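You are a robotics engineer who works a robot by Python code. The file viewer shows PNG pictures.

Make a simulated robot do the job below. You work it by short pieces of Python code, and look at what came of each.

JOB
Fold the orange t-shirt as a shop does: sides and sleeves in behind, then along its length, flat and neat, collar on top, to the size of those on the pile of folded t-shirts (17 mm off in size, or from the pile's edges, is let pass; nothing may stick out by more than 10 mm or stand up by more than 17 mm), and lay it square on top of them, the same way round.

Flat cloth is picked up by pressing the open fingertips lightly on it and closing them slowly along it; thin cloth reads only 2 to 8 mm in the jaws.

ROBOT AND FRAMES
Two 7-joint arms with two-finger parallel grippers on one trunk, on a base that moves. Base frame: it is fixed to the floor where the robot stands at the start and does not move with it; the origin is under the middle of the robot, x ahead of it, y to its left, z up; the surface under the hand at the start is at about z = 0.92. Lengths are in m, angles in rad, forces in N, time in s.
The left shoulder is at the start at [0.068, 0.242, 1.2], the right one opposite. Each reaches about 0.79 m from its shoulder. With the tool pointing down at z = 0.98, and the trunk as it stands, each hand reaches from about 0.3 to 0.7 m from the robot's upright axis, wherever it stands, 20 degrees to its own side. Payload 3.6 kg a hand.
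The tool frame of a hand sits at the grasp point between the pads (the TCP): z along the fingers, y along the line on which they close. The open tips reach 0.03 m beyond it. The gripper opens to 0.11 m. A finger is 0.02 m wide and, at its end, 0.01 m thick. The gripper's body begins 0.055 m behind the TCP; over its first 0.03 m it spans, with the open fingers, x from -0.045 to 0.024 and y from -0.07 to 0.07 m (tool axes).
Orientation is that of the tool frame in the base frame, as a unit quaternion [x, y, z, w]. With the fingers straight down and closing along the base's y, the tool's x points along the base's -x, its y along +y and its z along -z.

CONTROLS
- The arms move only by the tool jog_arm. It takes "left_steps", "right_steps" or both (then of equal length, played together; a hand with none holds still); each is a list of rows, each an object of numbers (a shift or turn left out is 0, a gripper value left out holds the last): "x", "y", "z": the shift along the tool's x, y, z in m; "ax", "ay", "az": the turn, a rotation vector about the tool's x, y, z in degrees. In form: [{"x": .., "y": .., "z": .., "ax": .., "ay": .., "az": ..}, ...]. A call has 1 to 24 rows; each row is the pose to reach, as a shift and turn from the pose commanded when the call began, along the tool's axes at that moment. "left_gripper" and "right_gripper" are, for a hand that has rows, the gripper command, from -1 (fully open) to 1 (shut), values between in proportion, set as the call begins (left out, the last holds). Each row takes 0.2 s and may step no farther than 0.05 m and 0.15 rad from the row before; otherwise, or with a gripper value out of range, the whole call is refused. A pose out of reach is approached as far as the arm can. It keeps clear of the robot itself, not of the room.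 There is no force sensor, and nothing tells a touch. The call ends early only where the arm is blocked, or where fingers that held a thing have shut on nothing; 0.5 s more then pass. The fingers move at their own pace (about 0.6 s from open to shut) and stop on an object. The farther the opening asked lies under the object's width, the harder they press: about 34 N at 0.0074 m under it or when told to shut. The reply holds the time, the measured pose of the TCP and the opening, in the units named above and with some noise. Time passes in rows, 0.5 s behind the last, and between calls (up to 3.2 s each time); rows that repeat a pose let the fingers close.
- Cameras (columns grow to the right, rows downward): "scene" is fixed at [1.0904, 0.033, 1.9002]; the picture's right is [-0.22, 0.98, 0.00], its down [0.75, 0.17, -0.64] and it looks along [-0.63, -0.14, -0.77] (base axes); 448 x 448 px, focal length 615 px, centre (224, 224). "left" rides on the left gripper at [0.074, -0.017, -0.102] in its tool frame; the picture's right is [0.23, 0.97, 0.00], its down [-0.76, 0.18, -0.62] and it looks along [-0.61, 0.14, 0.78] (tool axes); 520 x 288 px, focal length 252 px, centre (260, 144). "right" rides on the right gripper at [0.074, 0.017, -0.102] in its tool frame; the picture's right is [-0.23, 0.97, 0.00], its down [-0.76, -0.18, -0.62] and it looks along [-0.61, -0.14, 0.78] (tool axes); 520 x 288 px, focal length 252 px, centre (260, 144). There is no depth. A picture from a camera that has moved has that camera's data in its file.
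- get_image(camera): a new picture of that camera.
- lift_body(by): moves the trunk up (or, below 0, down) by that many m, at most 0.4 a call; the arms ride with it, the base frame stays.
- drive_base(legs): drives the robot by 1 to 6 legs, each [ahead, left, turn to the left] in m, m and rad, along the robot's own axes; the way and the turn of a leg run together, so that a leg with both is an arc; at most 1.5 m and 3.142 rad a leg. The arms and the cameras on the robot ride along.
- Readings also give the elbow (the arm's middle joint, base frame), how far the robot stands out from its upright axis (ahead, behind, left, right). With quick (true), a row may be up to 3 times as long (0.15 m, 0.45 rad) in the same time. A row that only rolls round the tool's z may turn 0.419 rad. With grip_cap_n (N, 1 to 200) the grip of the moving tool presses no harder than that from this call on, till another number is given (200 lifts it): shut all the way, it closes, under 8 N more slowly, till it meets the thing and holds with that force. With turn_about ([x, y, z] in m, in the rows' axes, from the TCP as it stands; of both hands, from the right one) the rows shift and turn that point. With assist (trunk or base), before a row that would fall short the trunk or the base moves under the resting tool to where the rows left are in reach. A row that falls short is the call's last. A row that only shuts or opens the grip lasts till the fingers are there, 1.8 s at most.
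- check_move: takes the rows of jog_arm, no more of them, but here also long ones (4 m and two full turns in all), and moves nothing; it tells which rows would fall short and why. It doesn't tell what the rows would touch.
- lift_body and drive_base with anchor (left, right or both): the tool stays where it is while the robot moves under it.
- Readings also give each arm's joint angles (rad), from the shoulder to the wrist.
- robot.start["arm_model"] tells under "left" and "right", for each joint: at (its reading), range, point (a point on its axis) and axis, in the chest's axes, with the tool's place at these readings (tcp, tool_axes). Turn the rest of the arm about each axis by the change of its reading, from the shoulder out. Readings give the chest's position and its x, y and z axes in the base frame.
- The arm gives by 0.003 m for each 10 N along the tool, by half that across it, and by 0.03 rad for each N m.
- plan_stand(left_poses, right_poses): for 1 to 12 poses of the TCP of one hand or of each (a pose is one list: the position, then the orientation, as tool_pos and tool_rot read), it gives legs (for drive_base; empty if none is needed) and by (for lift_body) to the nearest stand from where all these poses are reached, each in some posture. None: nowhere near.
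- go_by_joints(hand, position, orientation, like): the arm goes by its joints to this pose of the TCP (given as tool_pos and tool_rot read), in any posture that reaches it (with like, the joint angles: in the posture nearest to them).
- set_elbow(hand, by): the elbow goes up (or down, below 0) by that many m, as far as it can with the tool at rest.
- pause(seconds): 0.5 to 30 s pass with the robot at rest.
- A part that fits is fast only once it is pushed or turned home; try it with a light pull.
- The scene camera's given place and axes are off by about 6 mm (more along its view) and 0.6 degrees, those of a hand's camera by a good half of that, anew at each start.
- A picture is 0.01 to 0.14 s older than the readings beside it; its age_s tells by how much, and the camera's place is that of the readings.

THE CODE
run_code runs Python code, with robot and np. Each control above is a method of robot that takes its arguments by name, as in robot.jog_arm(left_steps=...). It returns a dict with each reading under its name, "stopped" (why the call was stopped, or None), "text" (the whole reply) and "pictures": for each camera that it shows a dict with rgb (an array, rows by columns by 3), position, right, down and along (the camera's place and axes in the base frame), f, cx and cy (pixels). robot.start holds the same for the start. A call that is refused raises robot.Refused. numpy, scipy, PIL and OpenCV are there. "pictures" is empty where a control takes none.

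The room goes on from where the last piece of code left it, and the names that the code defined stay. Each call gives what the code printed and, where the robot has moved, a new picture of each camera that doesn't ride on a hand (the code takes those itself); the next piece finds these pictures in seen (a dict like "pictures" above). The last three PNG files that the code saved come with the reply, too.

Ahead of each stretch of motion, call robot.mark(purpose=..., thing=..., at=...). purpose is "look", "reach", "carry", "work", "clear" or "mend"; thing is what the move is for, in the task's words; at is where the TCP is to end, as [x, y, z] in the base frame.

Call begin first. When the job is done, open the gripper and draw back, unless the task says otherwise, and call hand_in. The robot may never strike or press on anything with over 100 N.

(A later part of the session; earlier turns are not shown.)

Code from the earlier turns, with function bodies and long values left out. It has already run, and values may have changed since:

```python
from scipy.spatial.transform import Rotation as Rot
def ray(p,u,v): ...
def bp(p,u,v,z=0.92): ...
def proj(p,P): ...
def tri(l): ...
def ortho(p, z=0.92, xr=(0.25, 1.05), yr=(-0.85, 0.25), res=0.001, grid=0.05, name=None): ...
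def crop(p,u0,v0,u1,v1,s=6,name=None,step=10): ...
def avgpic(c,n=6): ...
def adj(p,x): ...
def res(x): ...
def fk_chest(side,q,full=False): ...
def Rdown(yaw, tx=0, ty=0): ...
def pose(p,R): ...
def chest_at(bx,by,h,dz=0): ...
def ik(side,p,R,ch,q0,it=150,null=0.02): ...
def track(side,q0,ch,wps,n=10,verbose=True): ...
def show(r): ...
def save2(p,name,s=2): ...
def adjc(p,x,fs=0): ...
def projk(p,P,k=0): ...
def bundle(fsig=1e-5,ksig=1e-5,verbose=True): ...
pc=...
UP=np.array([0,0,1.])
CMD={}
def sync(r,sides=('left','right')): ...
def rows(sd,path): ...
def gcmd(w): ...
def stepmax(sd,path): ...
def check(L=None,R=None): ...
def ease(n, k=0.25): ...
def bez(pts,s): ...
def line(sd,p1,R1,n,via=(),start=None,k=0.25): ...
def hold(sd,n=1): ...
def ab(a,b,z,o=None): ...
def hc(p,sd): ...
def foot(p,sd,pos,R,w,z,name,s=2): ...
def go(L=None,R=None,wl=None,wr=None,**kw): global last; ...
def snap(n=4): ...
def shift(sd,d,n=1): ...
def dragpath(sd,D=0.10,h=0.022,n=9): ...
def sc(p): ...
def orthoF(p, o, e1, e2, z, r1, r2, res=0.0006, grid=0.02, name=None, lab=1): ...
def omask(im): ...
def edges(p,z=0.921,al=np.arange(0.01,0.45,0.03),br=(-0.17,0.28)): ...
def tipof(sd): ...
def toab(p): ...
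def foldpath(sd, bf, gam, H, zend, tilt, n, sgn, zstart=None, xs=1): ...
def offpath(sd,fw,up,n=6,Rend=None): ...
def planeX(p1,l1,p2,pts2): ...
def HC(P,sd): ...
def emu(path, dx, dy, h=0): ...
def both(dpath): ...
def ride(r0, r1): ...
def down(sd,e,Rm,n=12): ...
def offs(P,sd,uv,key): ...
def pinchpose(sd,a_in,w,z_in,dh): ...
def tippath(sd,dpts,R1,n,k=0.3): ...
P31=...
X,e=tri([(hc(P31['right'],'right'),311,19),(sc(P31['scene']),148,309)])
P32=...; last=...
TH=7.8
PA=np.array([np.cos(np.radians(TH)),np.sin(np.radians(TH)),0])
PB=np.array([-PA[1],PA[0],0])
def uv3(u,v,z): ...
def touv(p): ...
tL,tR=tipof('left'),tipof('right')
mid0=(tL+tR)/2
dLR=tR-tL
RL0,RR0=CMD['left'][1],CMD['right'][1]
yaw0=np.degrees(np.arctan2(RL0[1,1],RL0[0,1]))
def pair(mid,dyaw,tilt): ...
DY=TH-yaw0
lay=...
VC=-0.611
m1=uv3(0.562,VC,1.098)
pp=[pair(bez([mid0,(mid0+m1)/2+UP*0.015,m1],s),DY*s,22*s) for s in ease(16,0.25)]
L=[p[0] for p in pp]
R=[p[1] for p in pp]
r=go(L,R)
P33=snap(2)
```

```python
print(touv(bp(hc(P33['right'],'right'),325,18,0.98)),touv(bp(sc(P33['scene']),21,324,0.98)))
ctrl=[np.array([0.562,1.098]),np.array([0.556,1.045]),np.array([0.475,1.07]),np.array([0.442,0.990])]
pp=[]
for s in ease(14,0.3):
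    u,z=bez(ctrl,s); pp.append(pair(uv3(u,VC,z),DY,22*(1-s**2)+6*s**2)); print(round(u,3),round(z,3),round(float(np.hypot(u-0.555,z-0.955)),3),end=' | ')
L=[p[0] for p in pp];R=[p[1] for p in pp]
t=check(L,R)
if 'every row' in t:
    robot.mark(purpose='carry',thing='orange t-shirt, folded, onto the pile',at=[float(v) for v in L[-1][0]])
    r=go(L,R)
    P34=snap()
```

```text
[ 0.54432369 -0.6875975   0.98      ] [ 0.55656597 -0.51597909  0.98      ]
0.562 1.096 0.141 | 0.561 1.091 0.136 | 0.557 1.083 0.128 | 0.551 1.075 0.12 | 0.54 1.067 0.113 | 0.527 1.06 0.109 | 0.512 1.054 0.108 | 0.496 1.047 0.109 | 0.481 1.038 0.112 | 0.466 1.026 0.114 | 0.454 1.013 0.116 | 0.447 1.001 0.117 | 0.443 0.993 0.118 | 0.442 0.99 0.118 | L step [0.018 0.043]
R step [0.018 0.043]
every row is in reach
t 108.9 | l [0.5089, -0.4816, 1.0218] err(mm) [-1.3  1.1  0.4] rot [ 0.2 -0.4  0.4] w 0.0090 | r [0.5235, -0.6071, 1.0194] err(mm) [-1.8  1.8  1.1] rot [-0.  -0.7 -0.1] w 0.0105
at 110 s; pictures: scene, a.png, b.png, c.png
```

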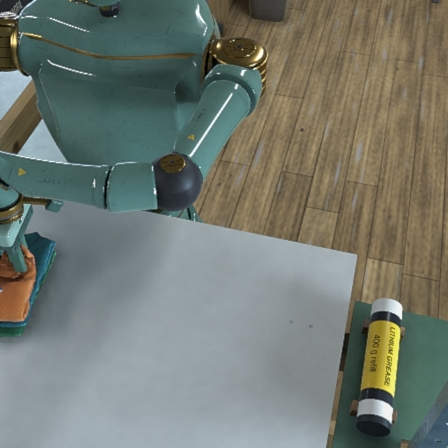

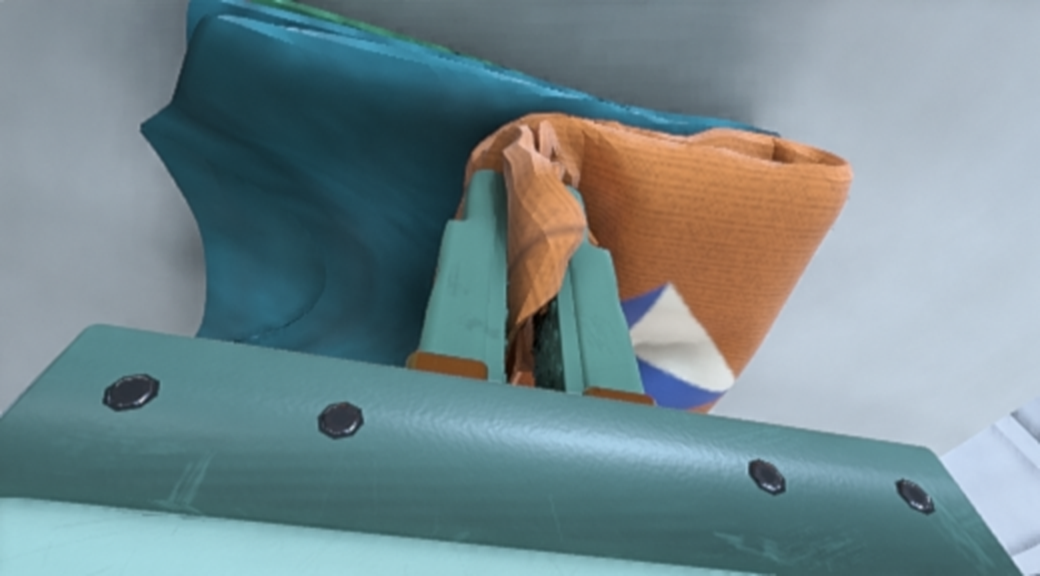

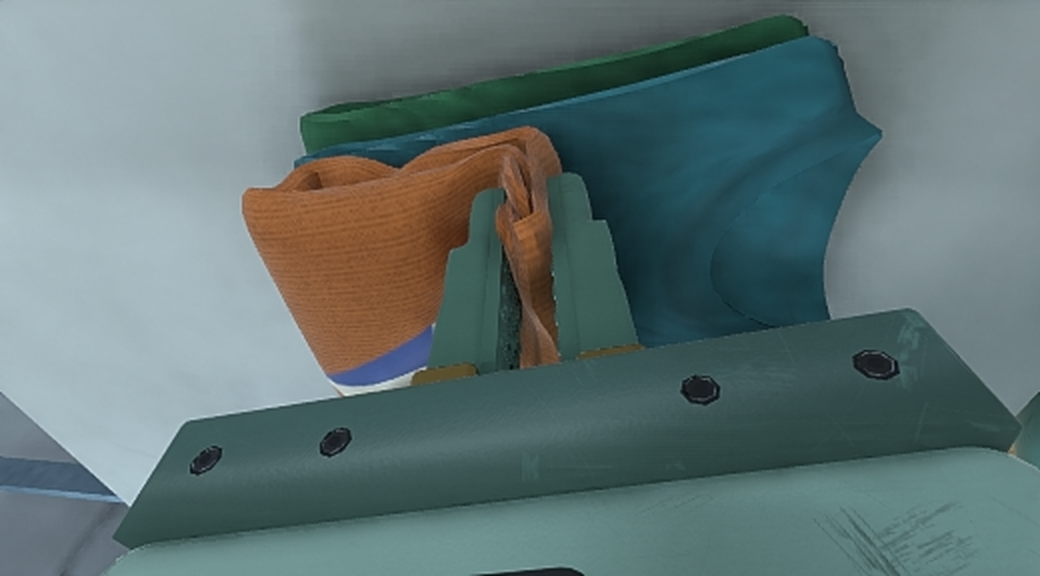

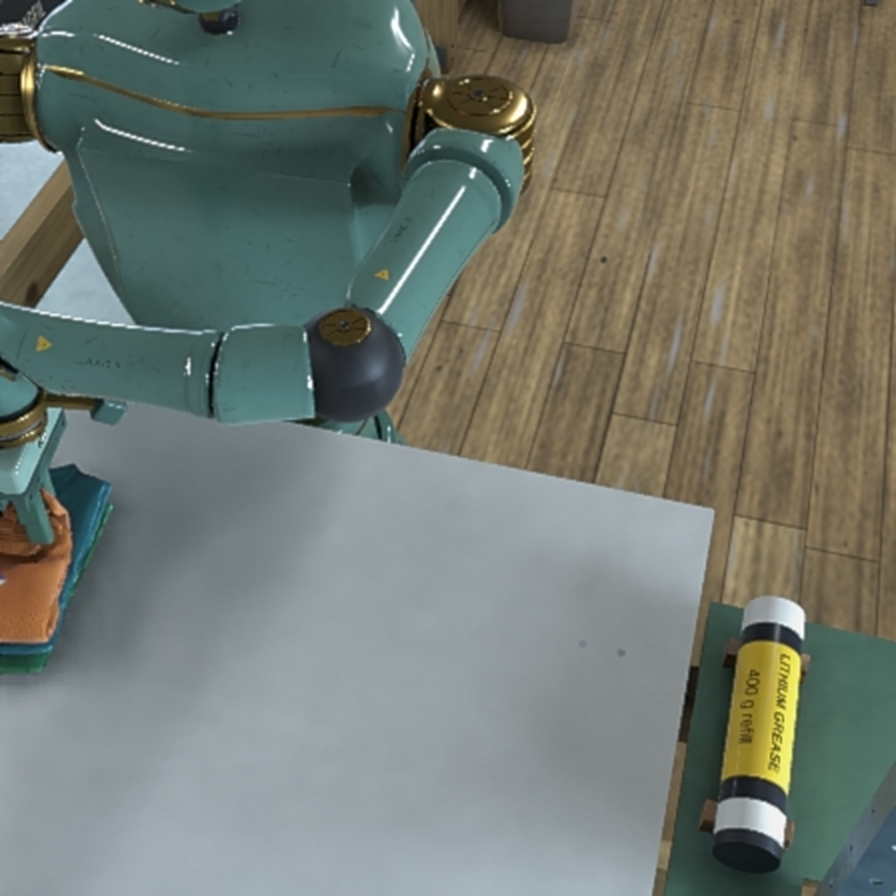

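```python
Z0=np.zeros(3)
def oP(p,z,name,ur=(0.29,0.60),vr=(-0.74,-0.48),res=0.0003):
    # picture: up = +u (away from robot), left = +v
    return orthoF(p,Z0,PB,PA,z,vr,ur,res=res,name=name)
Lc=hc(P34['left'],'left');Rc=hc(P34['right'],'right');Sc=sc(P34['scene'])
print('Lcorner',[ (touv(X).round(4),e) for X,e in [tri([(Lc,424.5,84),(Sc,25,319)])]])
print('teal col L',touv(bp(Lc,70.5,63,0.949)).round(4),'R',touv(bp(Rc,441,66,0.949)).round(4))
print('teal far L',touv(bp(Lc,390,67,0.946)).round(4),'R',touv(bp(Rc,147.5,81,0.946)).round(4))
for z in (0.96,0.97,0.98):
    print(z,'orange far L',touv(bp(Lc,425,85,z)).round(4),touv(bp(Lc,370,186,z)).round(4),'R',touv(bp(Rc,121.5,97,z)).round(4),touv(bp(Rc,163,188,z)).round(4))
oP(Lc,0.965,'a.png');oP(Rc,0.965,'b.png');oP(Sc,0.965,'c.png');
```

```text
Lcorner [(array([ 0.5457, -0.5163,  0.9801]), [array([ 2. , -6.4]), array([-2.4, -0.5])])]
teal col L [ 0.3247 -0.5625  0.949 ] R [ 0.326  -0.6601  0.949 ]
teal far L [ 0.5435 -0.5244  0.946 ] R [ 0.539 -0.686  0.946]
0.96 orange far L [ 0.5684 -0.5278  0.96  ] [ 0.586  -0.6408  0.96  ] R [ 0.5576 -0.6823  0.96  ] [ 0.5765 -0.5749  0.96  ]
0.97 orange far L [ 0.5583 -0.5244  0.97  ] [ 0.5749 -0.6304  0.97  ] R [ 0.5486 -0.6864  0.97  ] [ 0.5664 -0.5855  0.97  ]
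0.98 orange far L [ 0.5483 -0.5211  0.98  ] [ 0.5637 -0.6199  0.98  ] R [ 0.5396 -0.6905  0.98  ] [ 0.5562 -0.5962  0.98  ]
at 110 s; pictures: a.png, b.png, c.png
```

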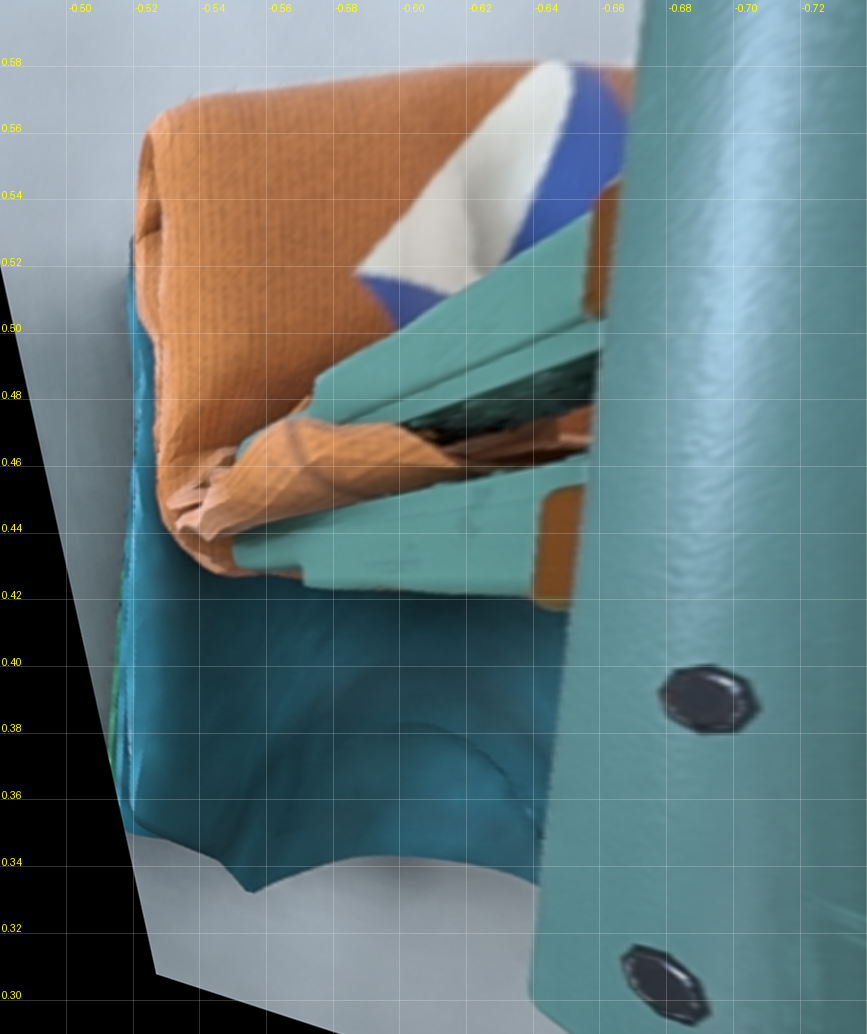

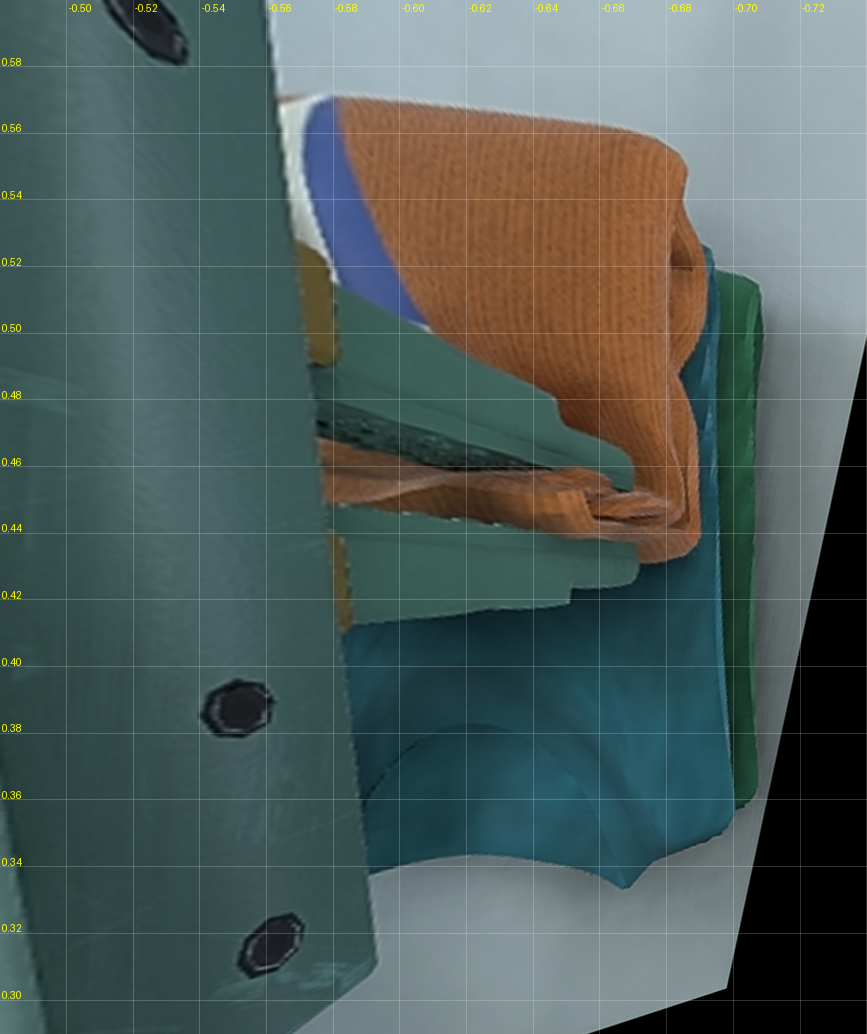

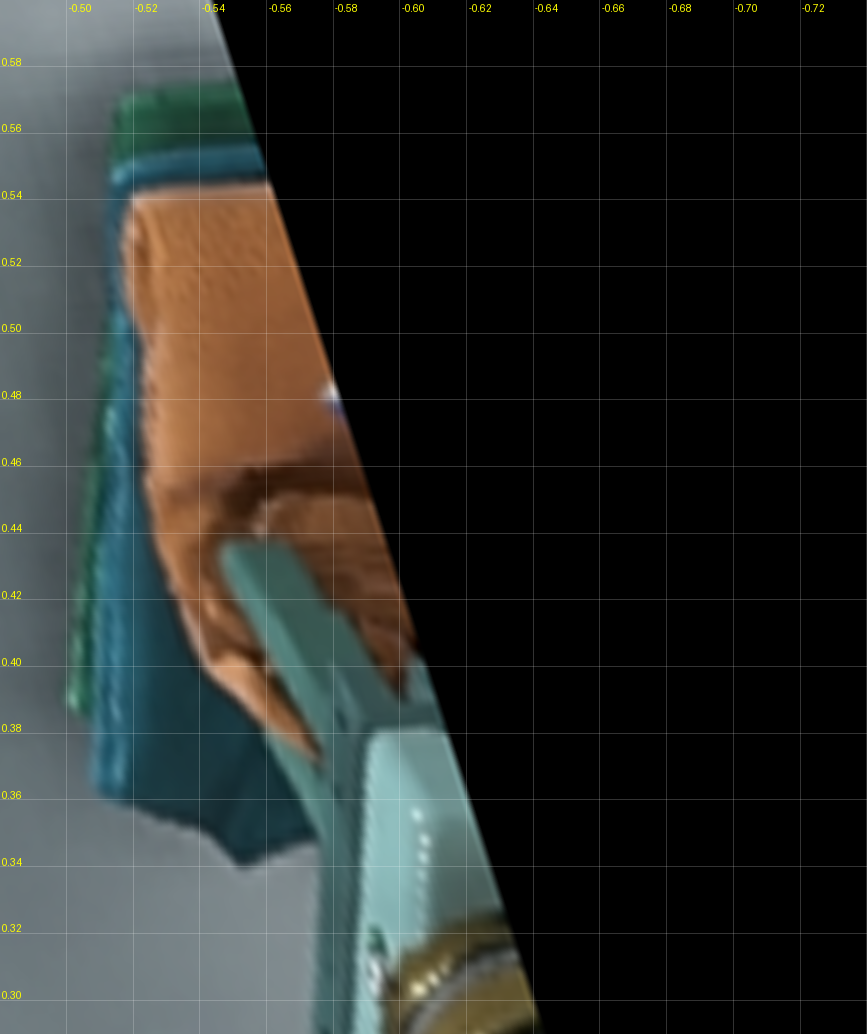

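```python
pp=[pair(uv3(0.442-0.011*s,VC-0.003*s,0.990-0.007*s),DY,6+4*s) for s in ease(4,0.4)]
r=go([p[0] for p in pp],[p[1] for p in pp]); VC-=0.003
pp=[pair(uv3(0.431-0.05*s,VC,0.983-0.006*s),DY,10-10*s) for s in ease(7,0.3)]
robot.mark(purpose='clear',thing='orange t-shirt on the pile, let go and unroll the shoulders',at=[float(v) for v in pair(uv3(0.30,VC,0.98),DY,0)[0][0]])
r=go([p[0] for p in pp],[p[1] for p in pp],wl=0.036,wr=0.036)
P35=snap()
```

```text
t 111.2 | l [0.4969, -0.4863, 1.0151] err(mm) [-0.7  1.1  1. ] rot [ 0.  -0.   0.3] w 0.0090 | r [0.511, -0.6121, 1.0121] err(mm) [-1.7  1.5  1.1] rot [ 0.  -0.4 -0.1] w 0.0109
t 113.0 | l [0.4522, -0.492, 1.0087] err(mm) [-1.   1.5  0.2] rot [-0.2  0.1  0.1] w 0.0359 | r [0.4664, -0.6184, 1.0064] err(mm) [-2.   1.3  0.9] rot [ 0.1 -0.1 -0.1] w 0.0359
at 113 s; pictures: scene, a.png, b.png, c.png
```

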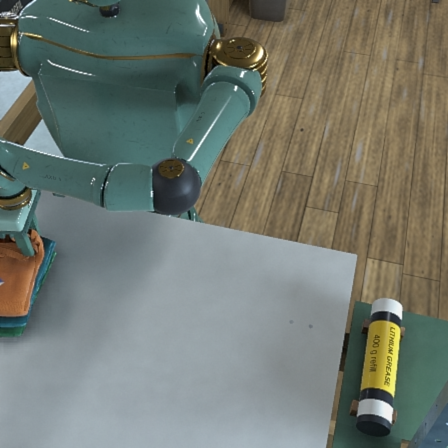

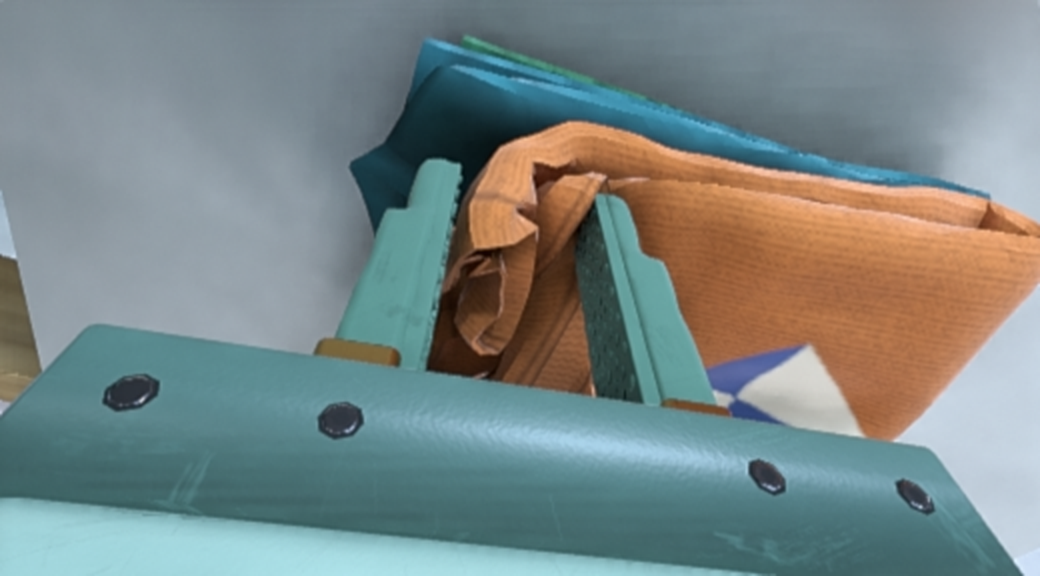

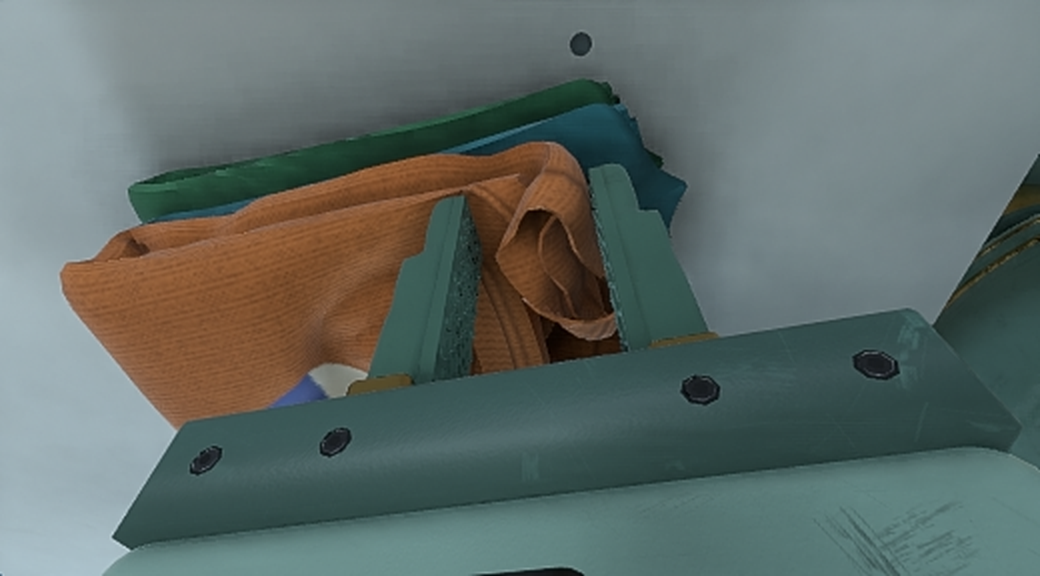

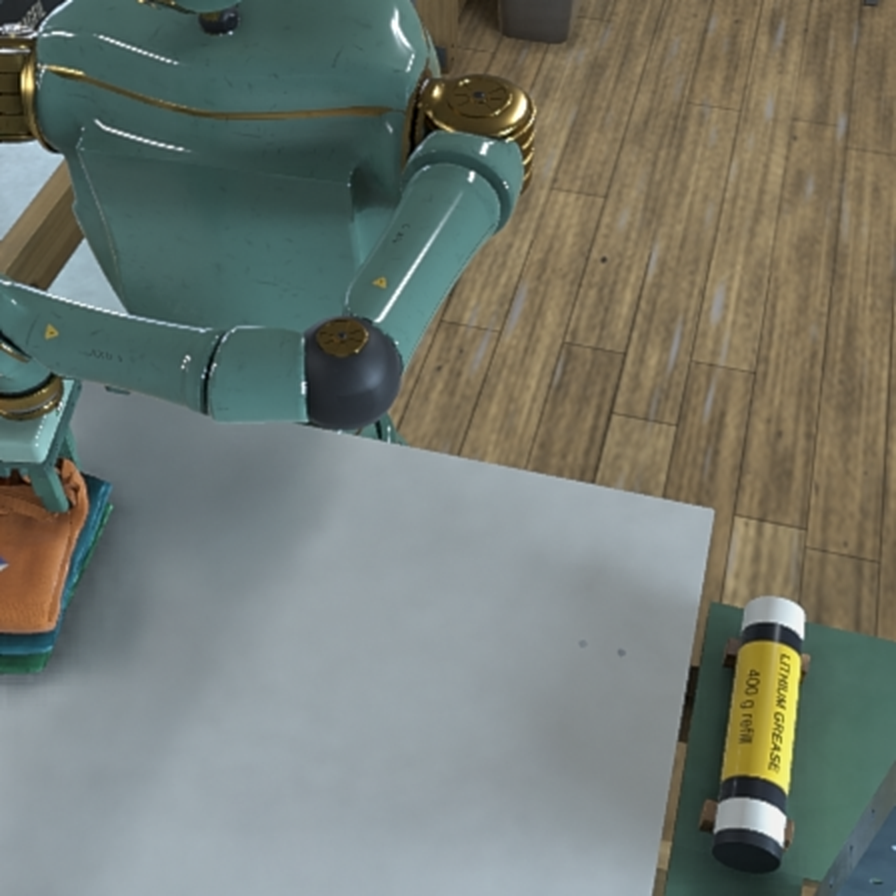

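```python
crop(P35['left'],190,40,350,210,6,'a.png',10)
crop(P35['right'],180,50,340,210,6,'b.png',10)
oP(sc(P35['scene']),0.965,'c.png',vr=(-0.62,-0.48));
Lc=hc(P35['left'],'left');Rc=hc(P35['right'],'right')
for z in (0.97,0.98): print(z,'R far',touv(bp(Rc,30,137,z)).round(4),touv(bp(Rc,88,213,z)).round(4),'L',touv(bp(Lc,447,219,z)).round(4))
```

```text
0.97 R far [ 0.546 -0.686  0.97 ] [ 0.5622 -0.5999  0.97  ] L [ 0.5765 -0.6328  0.97  ]
0.98 R far [ 0.5332 -0.6907  0.98  ] [ 0.5483 -0.6106  0.98  ] L [ 0.561  -0.6214  0.98  ]
at 113 s; pictures: a.png, b.png, c.png
```

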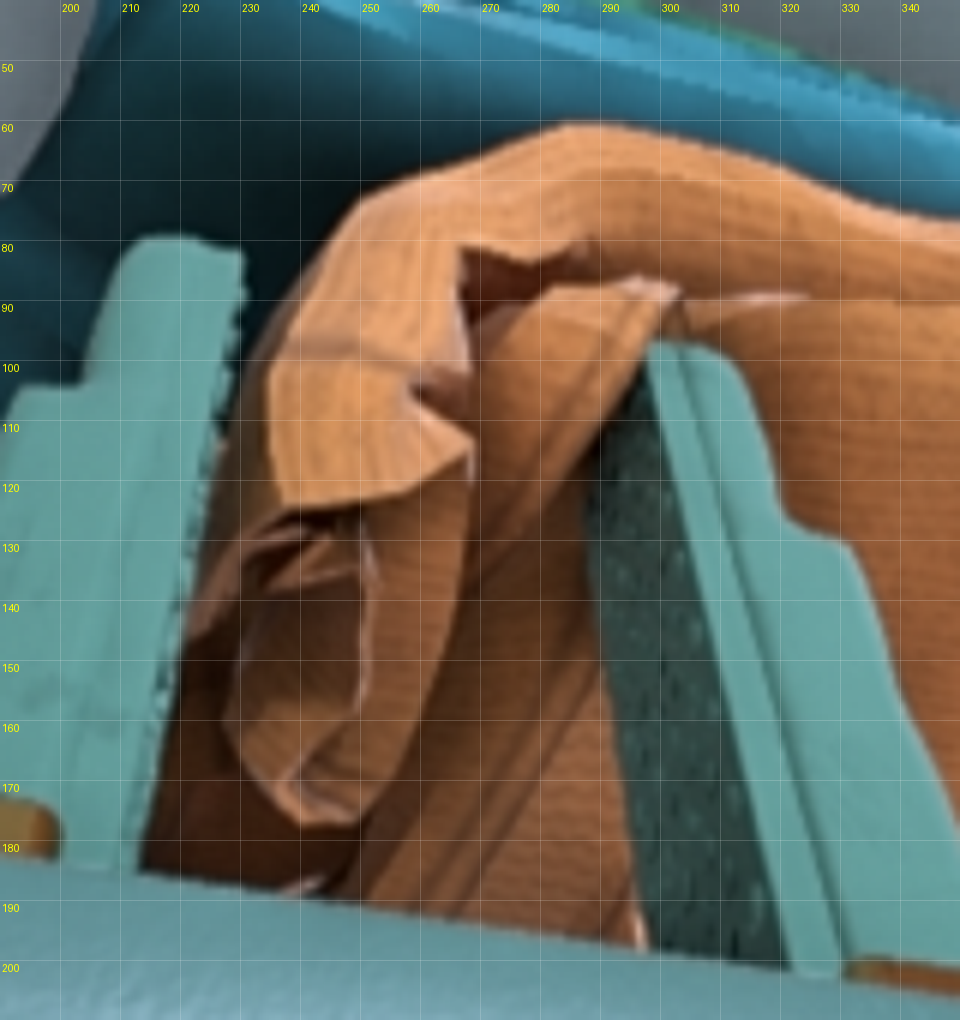

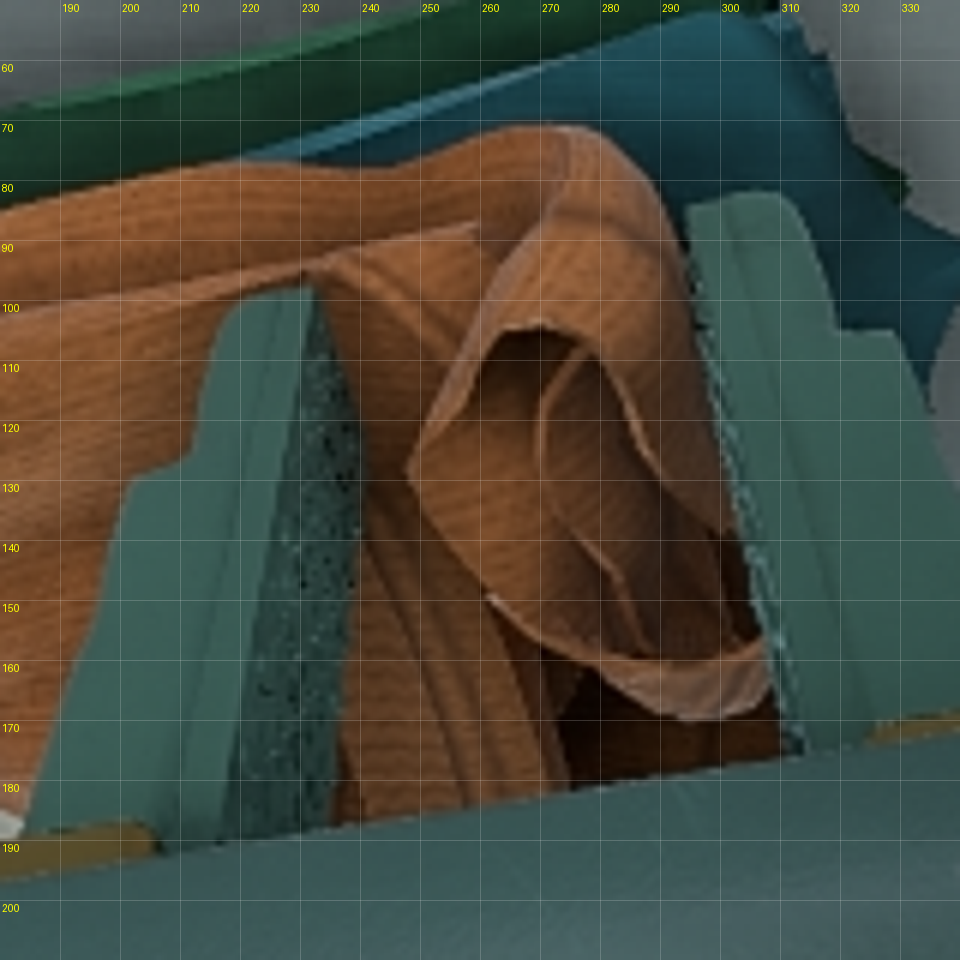

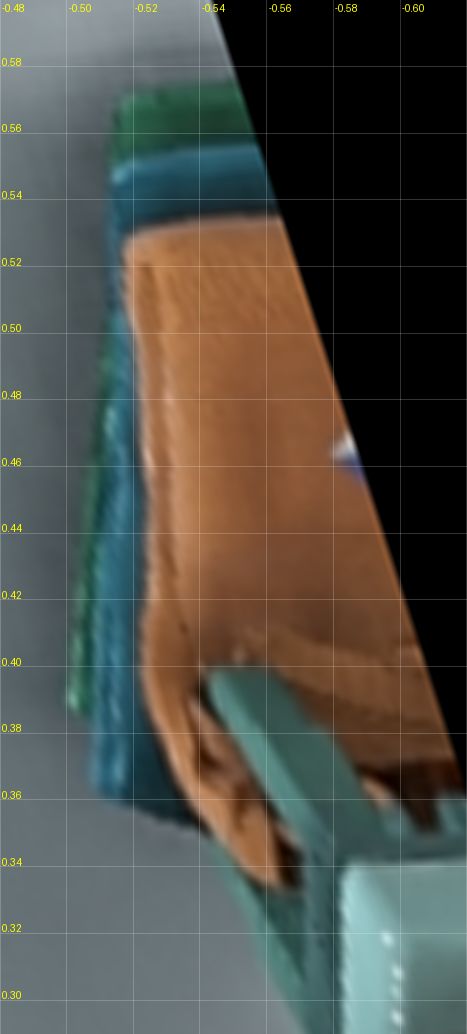

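```python
pp=[pair(uv3(0.381-0.032*s,VC,0.977-0.001*s),DY,0) for s in ease(5,0.3)]
r=go([p[0] for p in pp],[p[1] for p in pp])
P36=snap()
oP(sc(P36['scene']),0.965,'c.png',vr=(-0.62,-0.48),ur=(0.26,0.6));
```

```text
t 114.8 | l [0.4208, -0.4963, 1.0083] err(mm) [-0.7  1.5  0.8] rot [-0.2  0.1  0.1] w 0.0359 | r [0.4348, -0.6221, 1.0059] err(mm) [-1.9  2.   1.4] rot [ 0.1 -0.2 -0.1] w 0.0359
at 115 s; pictures: scene, a.png, b.png, c.png
```

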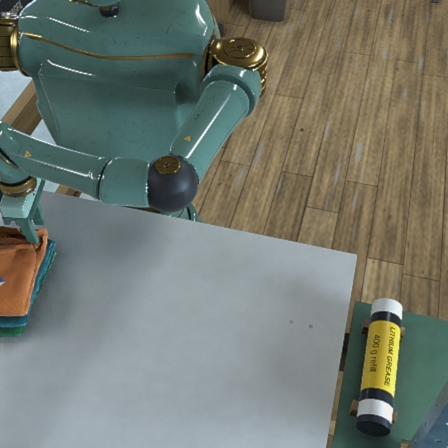

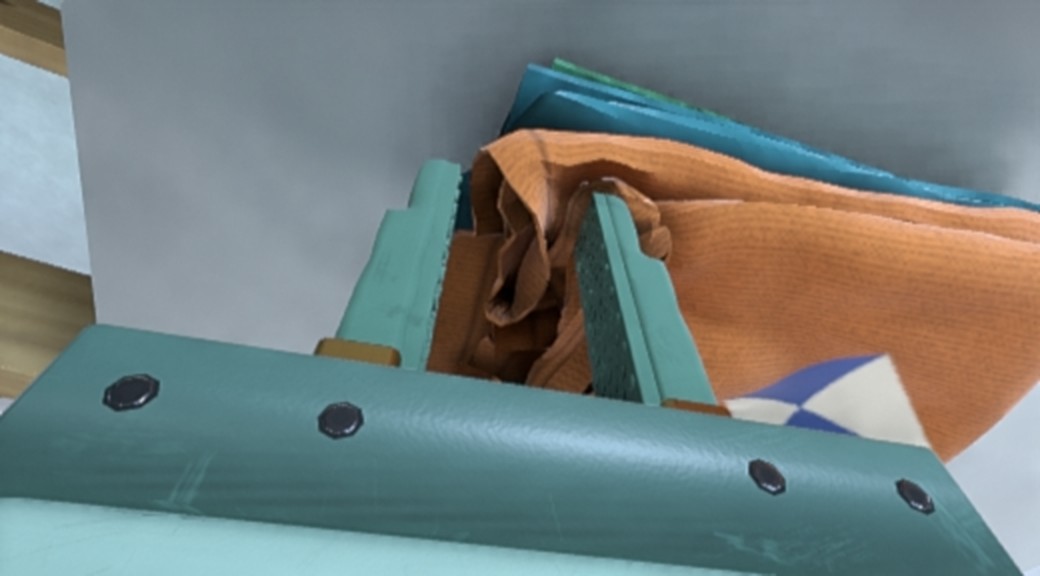

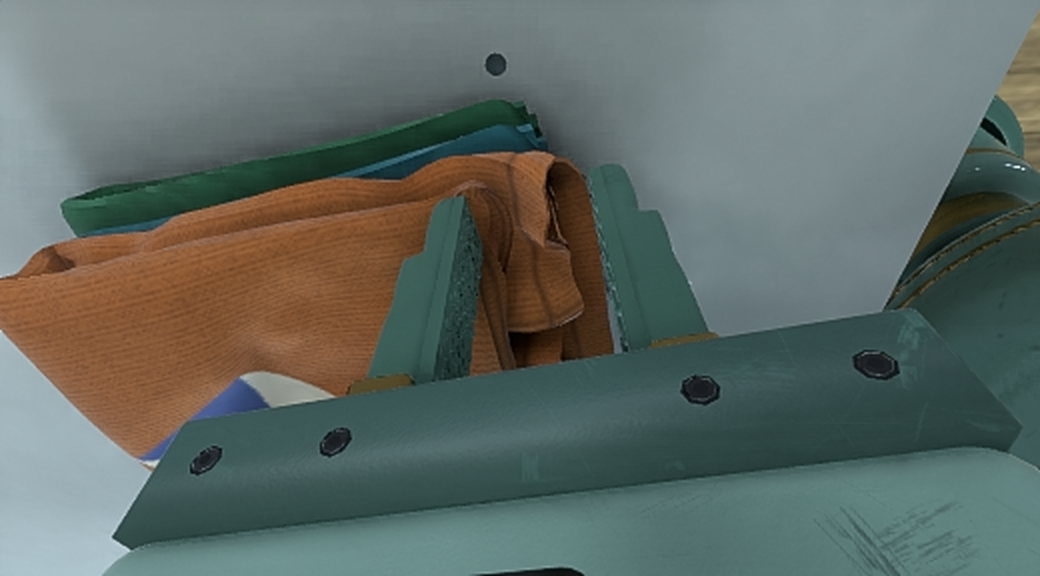

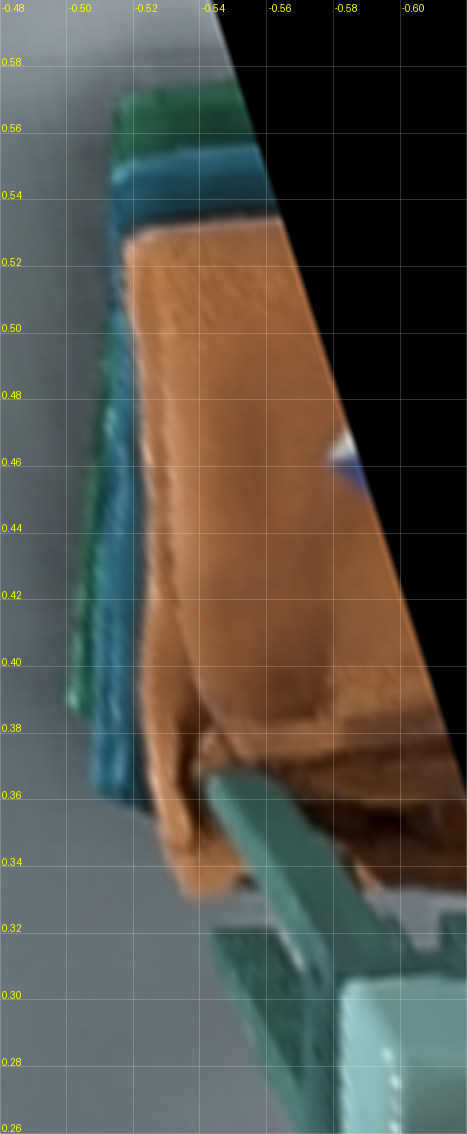

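```python
pp=[]
for s in ease(9,0.25):
    d=0.07*s; pp.append(pair(uv3(0.349-d,VC,0.976-0.003*min(1,d/0.03)+max(0,d-0.05)**2*45),DY,0))
L=[p[0] for p in pp];R=[p[1] for p in pp]
t=check(L,R)
if 'every row' in t:
    r=go(L,R)
    P37=snap()
    oP(sc(P37['scene']),0.965,'c.png',vr=(-0.66,-0.48),ur=(0.26,0.6));
```

```text
L step [0.011 0.   ]
R step [0.011 0.   ]
right hand would fall short: row 7, 8, 9 (row 7: joint 4 at its end (1 is at the shoulder); short by 0.004 m and 0.0 rad; the last pose is in reach with the trunk moved by 0.05 m; with assist the robot looks for a place from which the rows are in reach)
at 115 s; pictures: scene
```

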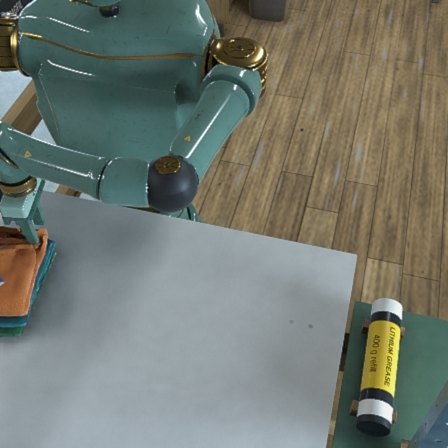

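```python
pp=[]
for s in ease(9,0.25):
    d=0.07*s; tl=-12*s
    pp.append(pair(uv3(0.349-d,VC,0.976-0.003*min(1,d/0.03)+max(0,d-0.05)**2*45+0.022*np.sin(np.radians(-tl))),DY,tl))
L=[p[0] for p in pp];R=[p[1] for p in pp]
t=check(L,R)
if 'every row' in t:
    r=go(L,R)
    P37=snap()
    oP(sc(P37['scene']),0.965,'c.png',vr=(-0.66,-0.48),ur=(0.26,0.6));
```

```text
L step [0.011 0.031]
R step [0.011 0.031]
every row is in reach
t 117.2 | l [0.3567, -0.5058, 1.0263] err(mm) [-1.7  0.7 -0.2] rot [-0.2 -0.1 -0. ] w 0.0359 | r [0.3717, -0.631, 1.0241] err(mm) [-1.8  1.7  0.7] rot [ 0.3 -0.1 -0.1] w 0.0359
at 117 s; pictures: scene, a.png, b.png, c.png
```

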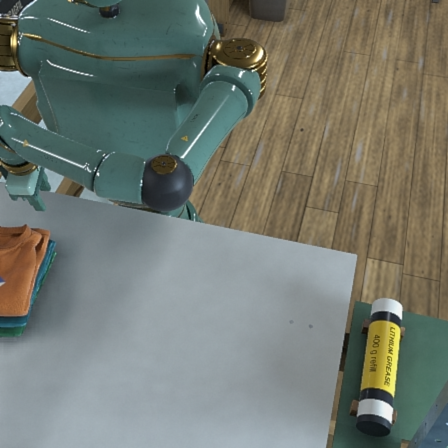

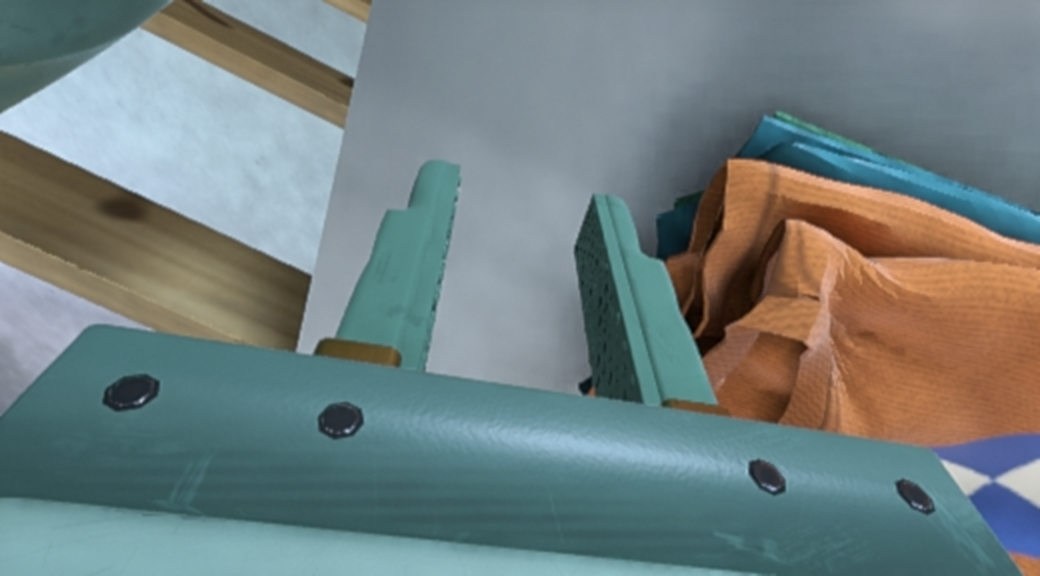

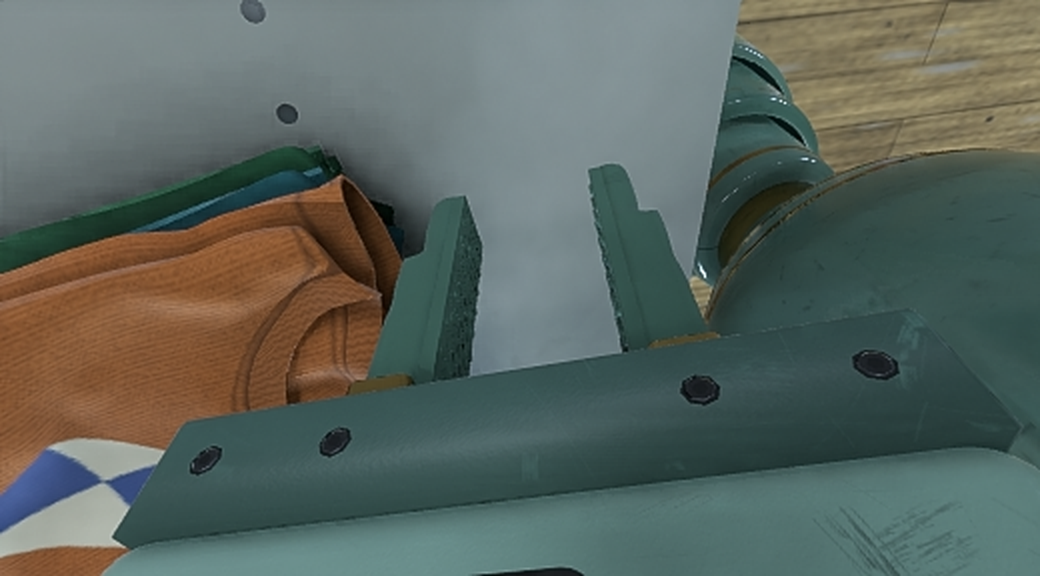

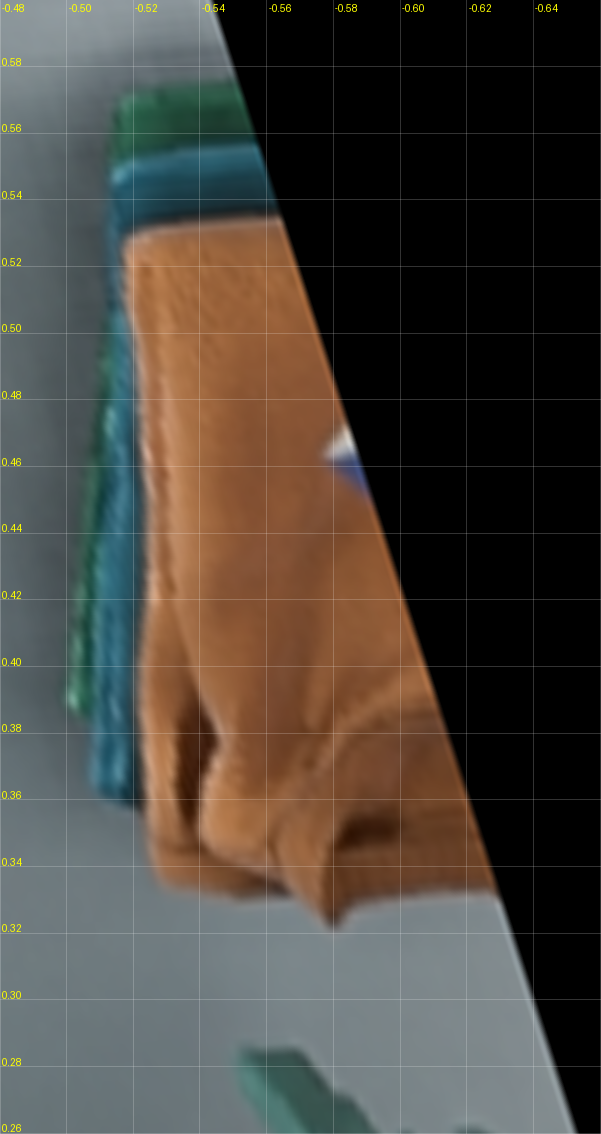

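```python
c0=np.array([0.279,0.9956]); ctrl=[c0,np.array([0.285,1.05]),np.array([0.41,1.095])]
pp=[]
for s in ease(9,0.3):
    u,z=bez(ctrl,s); pp.append(pair(uv3(u,VC,z),DY,-12*(1-s)))
L=[p[0] for p in pp];R=[p[1] for p in pp]
t=check(L,R)
if 'every row' in t:
    robot.mark(purpose='clear',thing='orange t-shirt on the pile',at=[float(v) for v in L[-1][0]])
    r=go(L,R)
    P38=snap(6)
    crop(P38['scene'],0,210,80,345,8,'c.png')
```

```text
L step [0.032 0.033]
R step [0.032 0.033]
every row is in reach
t 119.5 | l [0.4808, -0.4883, 1.1268] err(mm) [-1.2  1.3  0.3] rot [0.1 0.2 0.1] w 0.0359 | r [0.4949, -0.615, 1.1245] err(mm) [-2.2  0.8  1. ] rot [ 0.2 -0.1 -0.1] w 0.0359
at 119 s; pictures: scene, a.png, b.png, c.png
```

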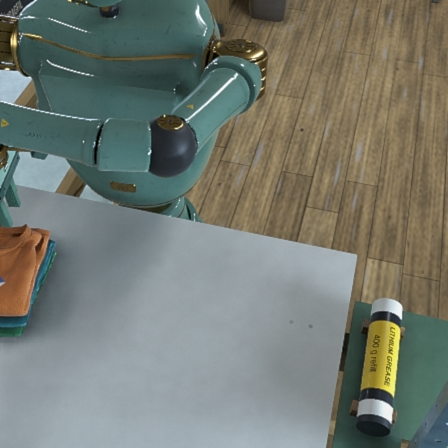

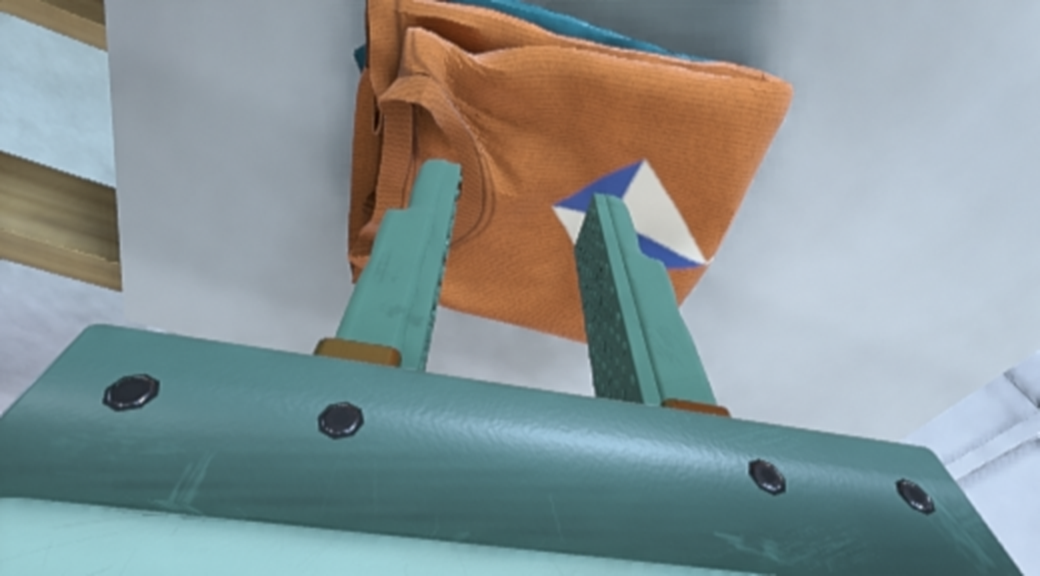

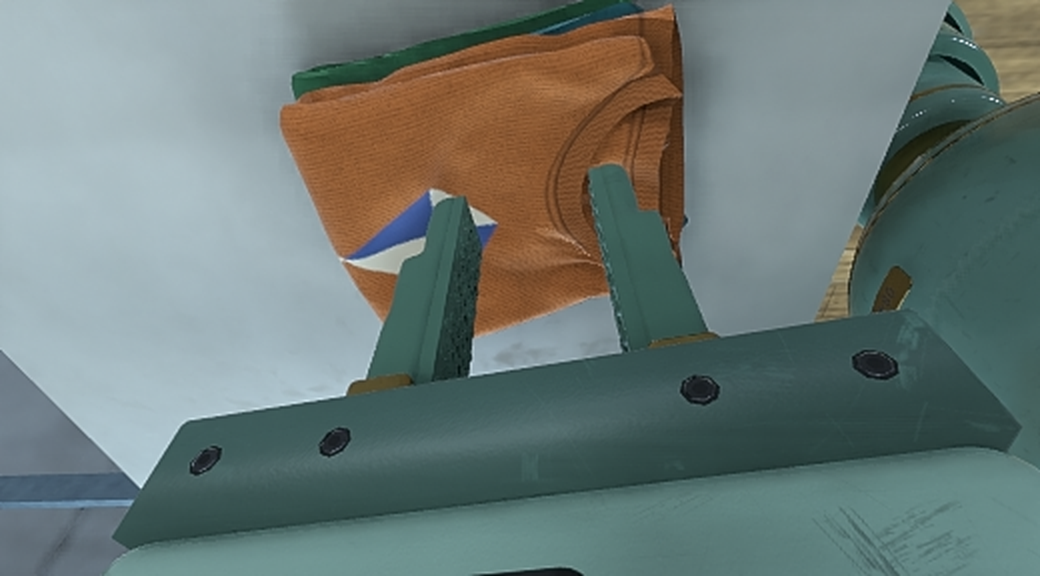

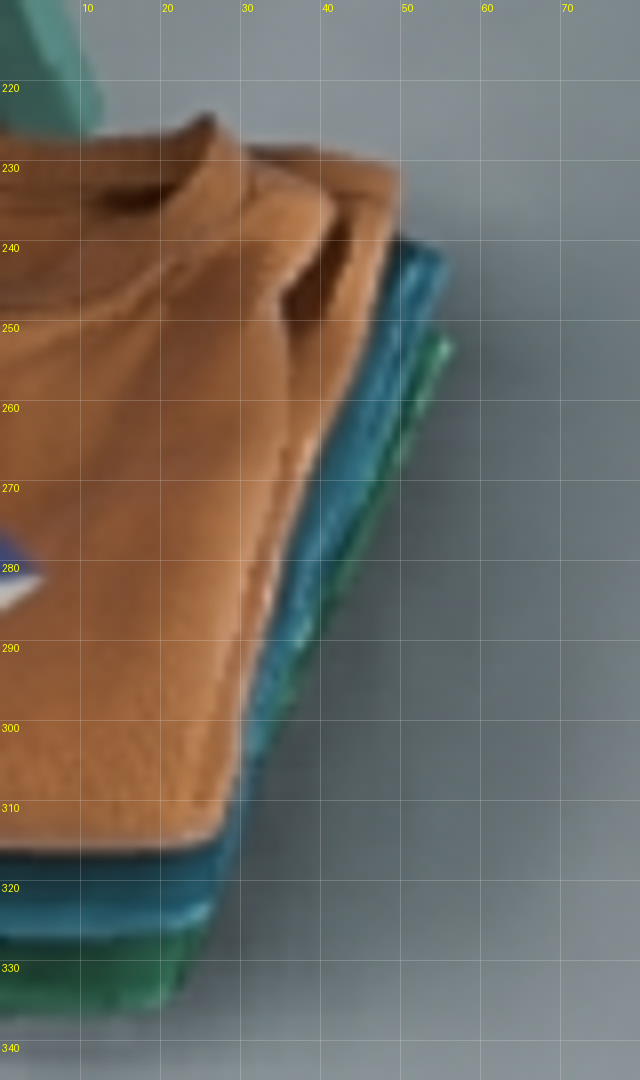

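```python
crop(P38['left'],165,0,405,180,5,'a.png',10)
crop(P38['right'],130,0,360,175,5,'b.png',10)
oP(hc(P38['right'],'right'),0.972,'c.png');
```

```text
at 119 s; pictures: a.png, b.png, c.png
```

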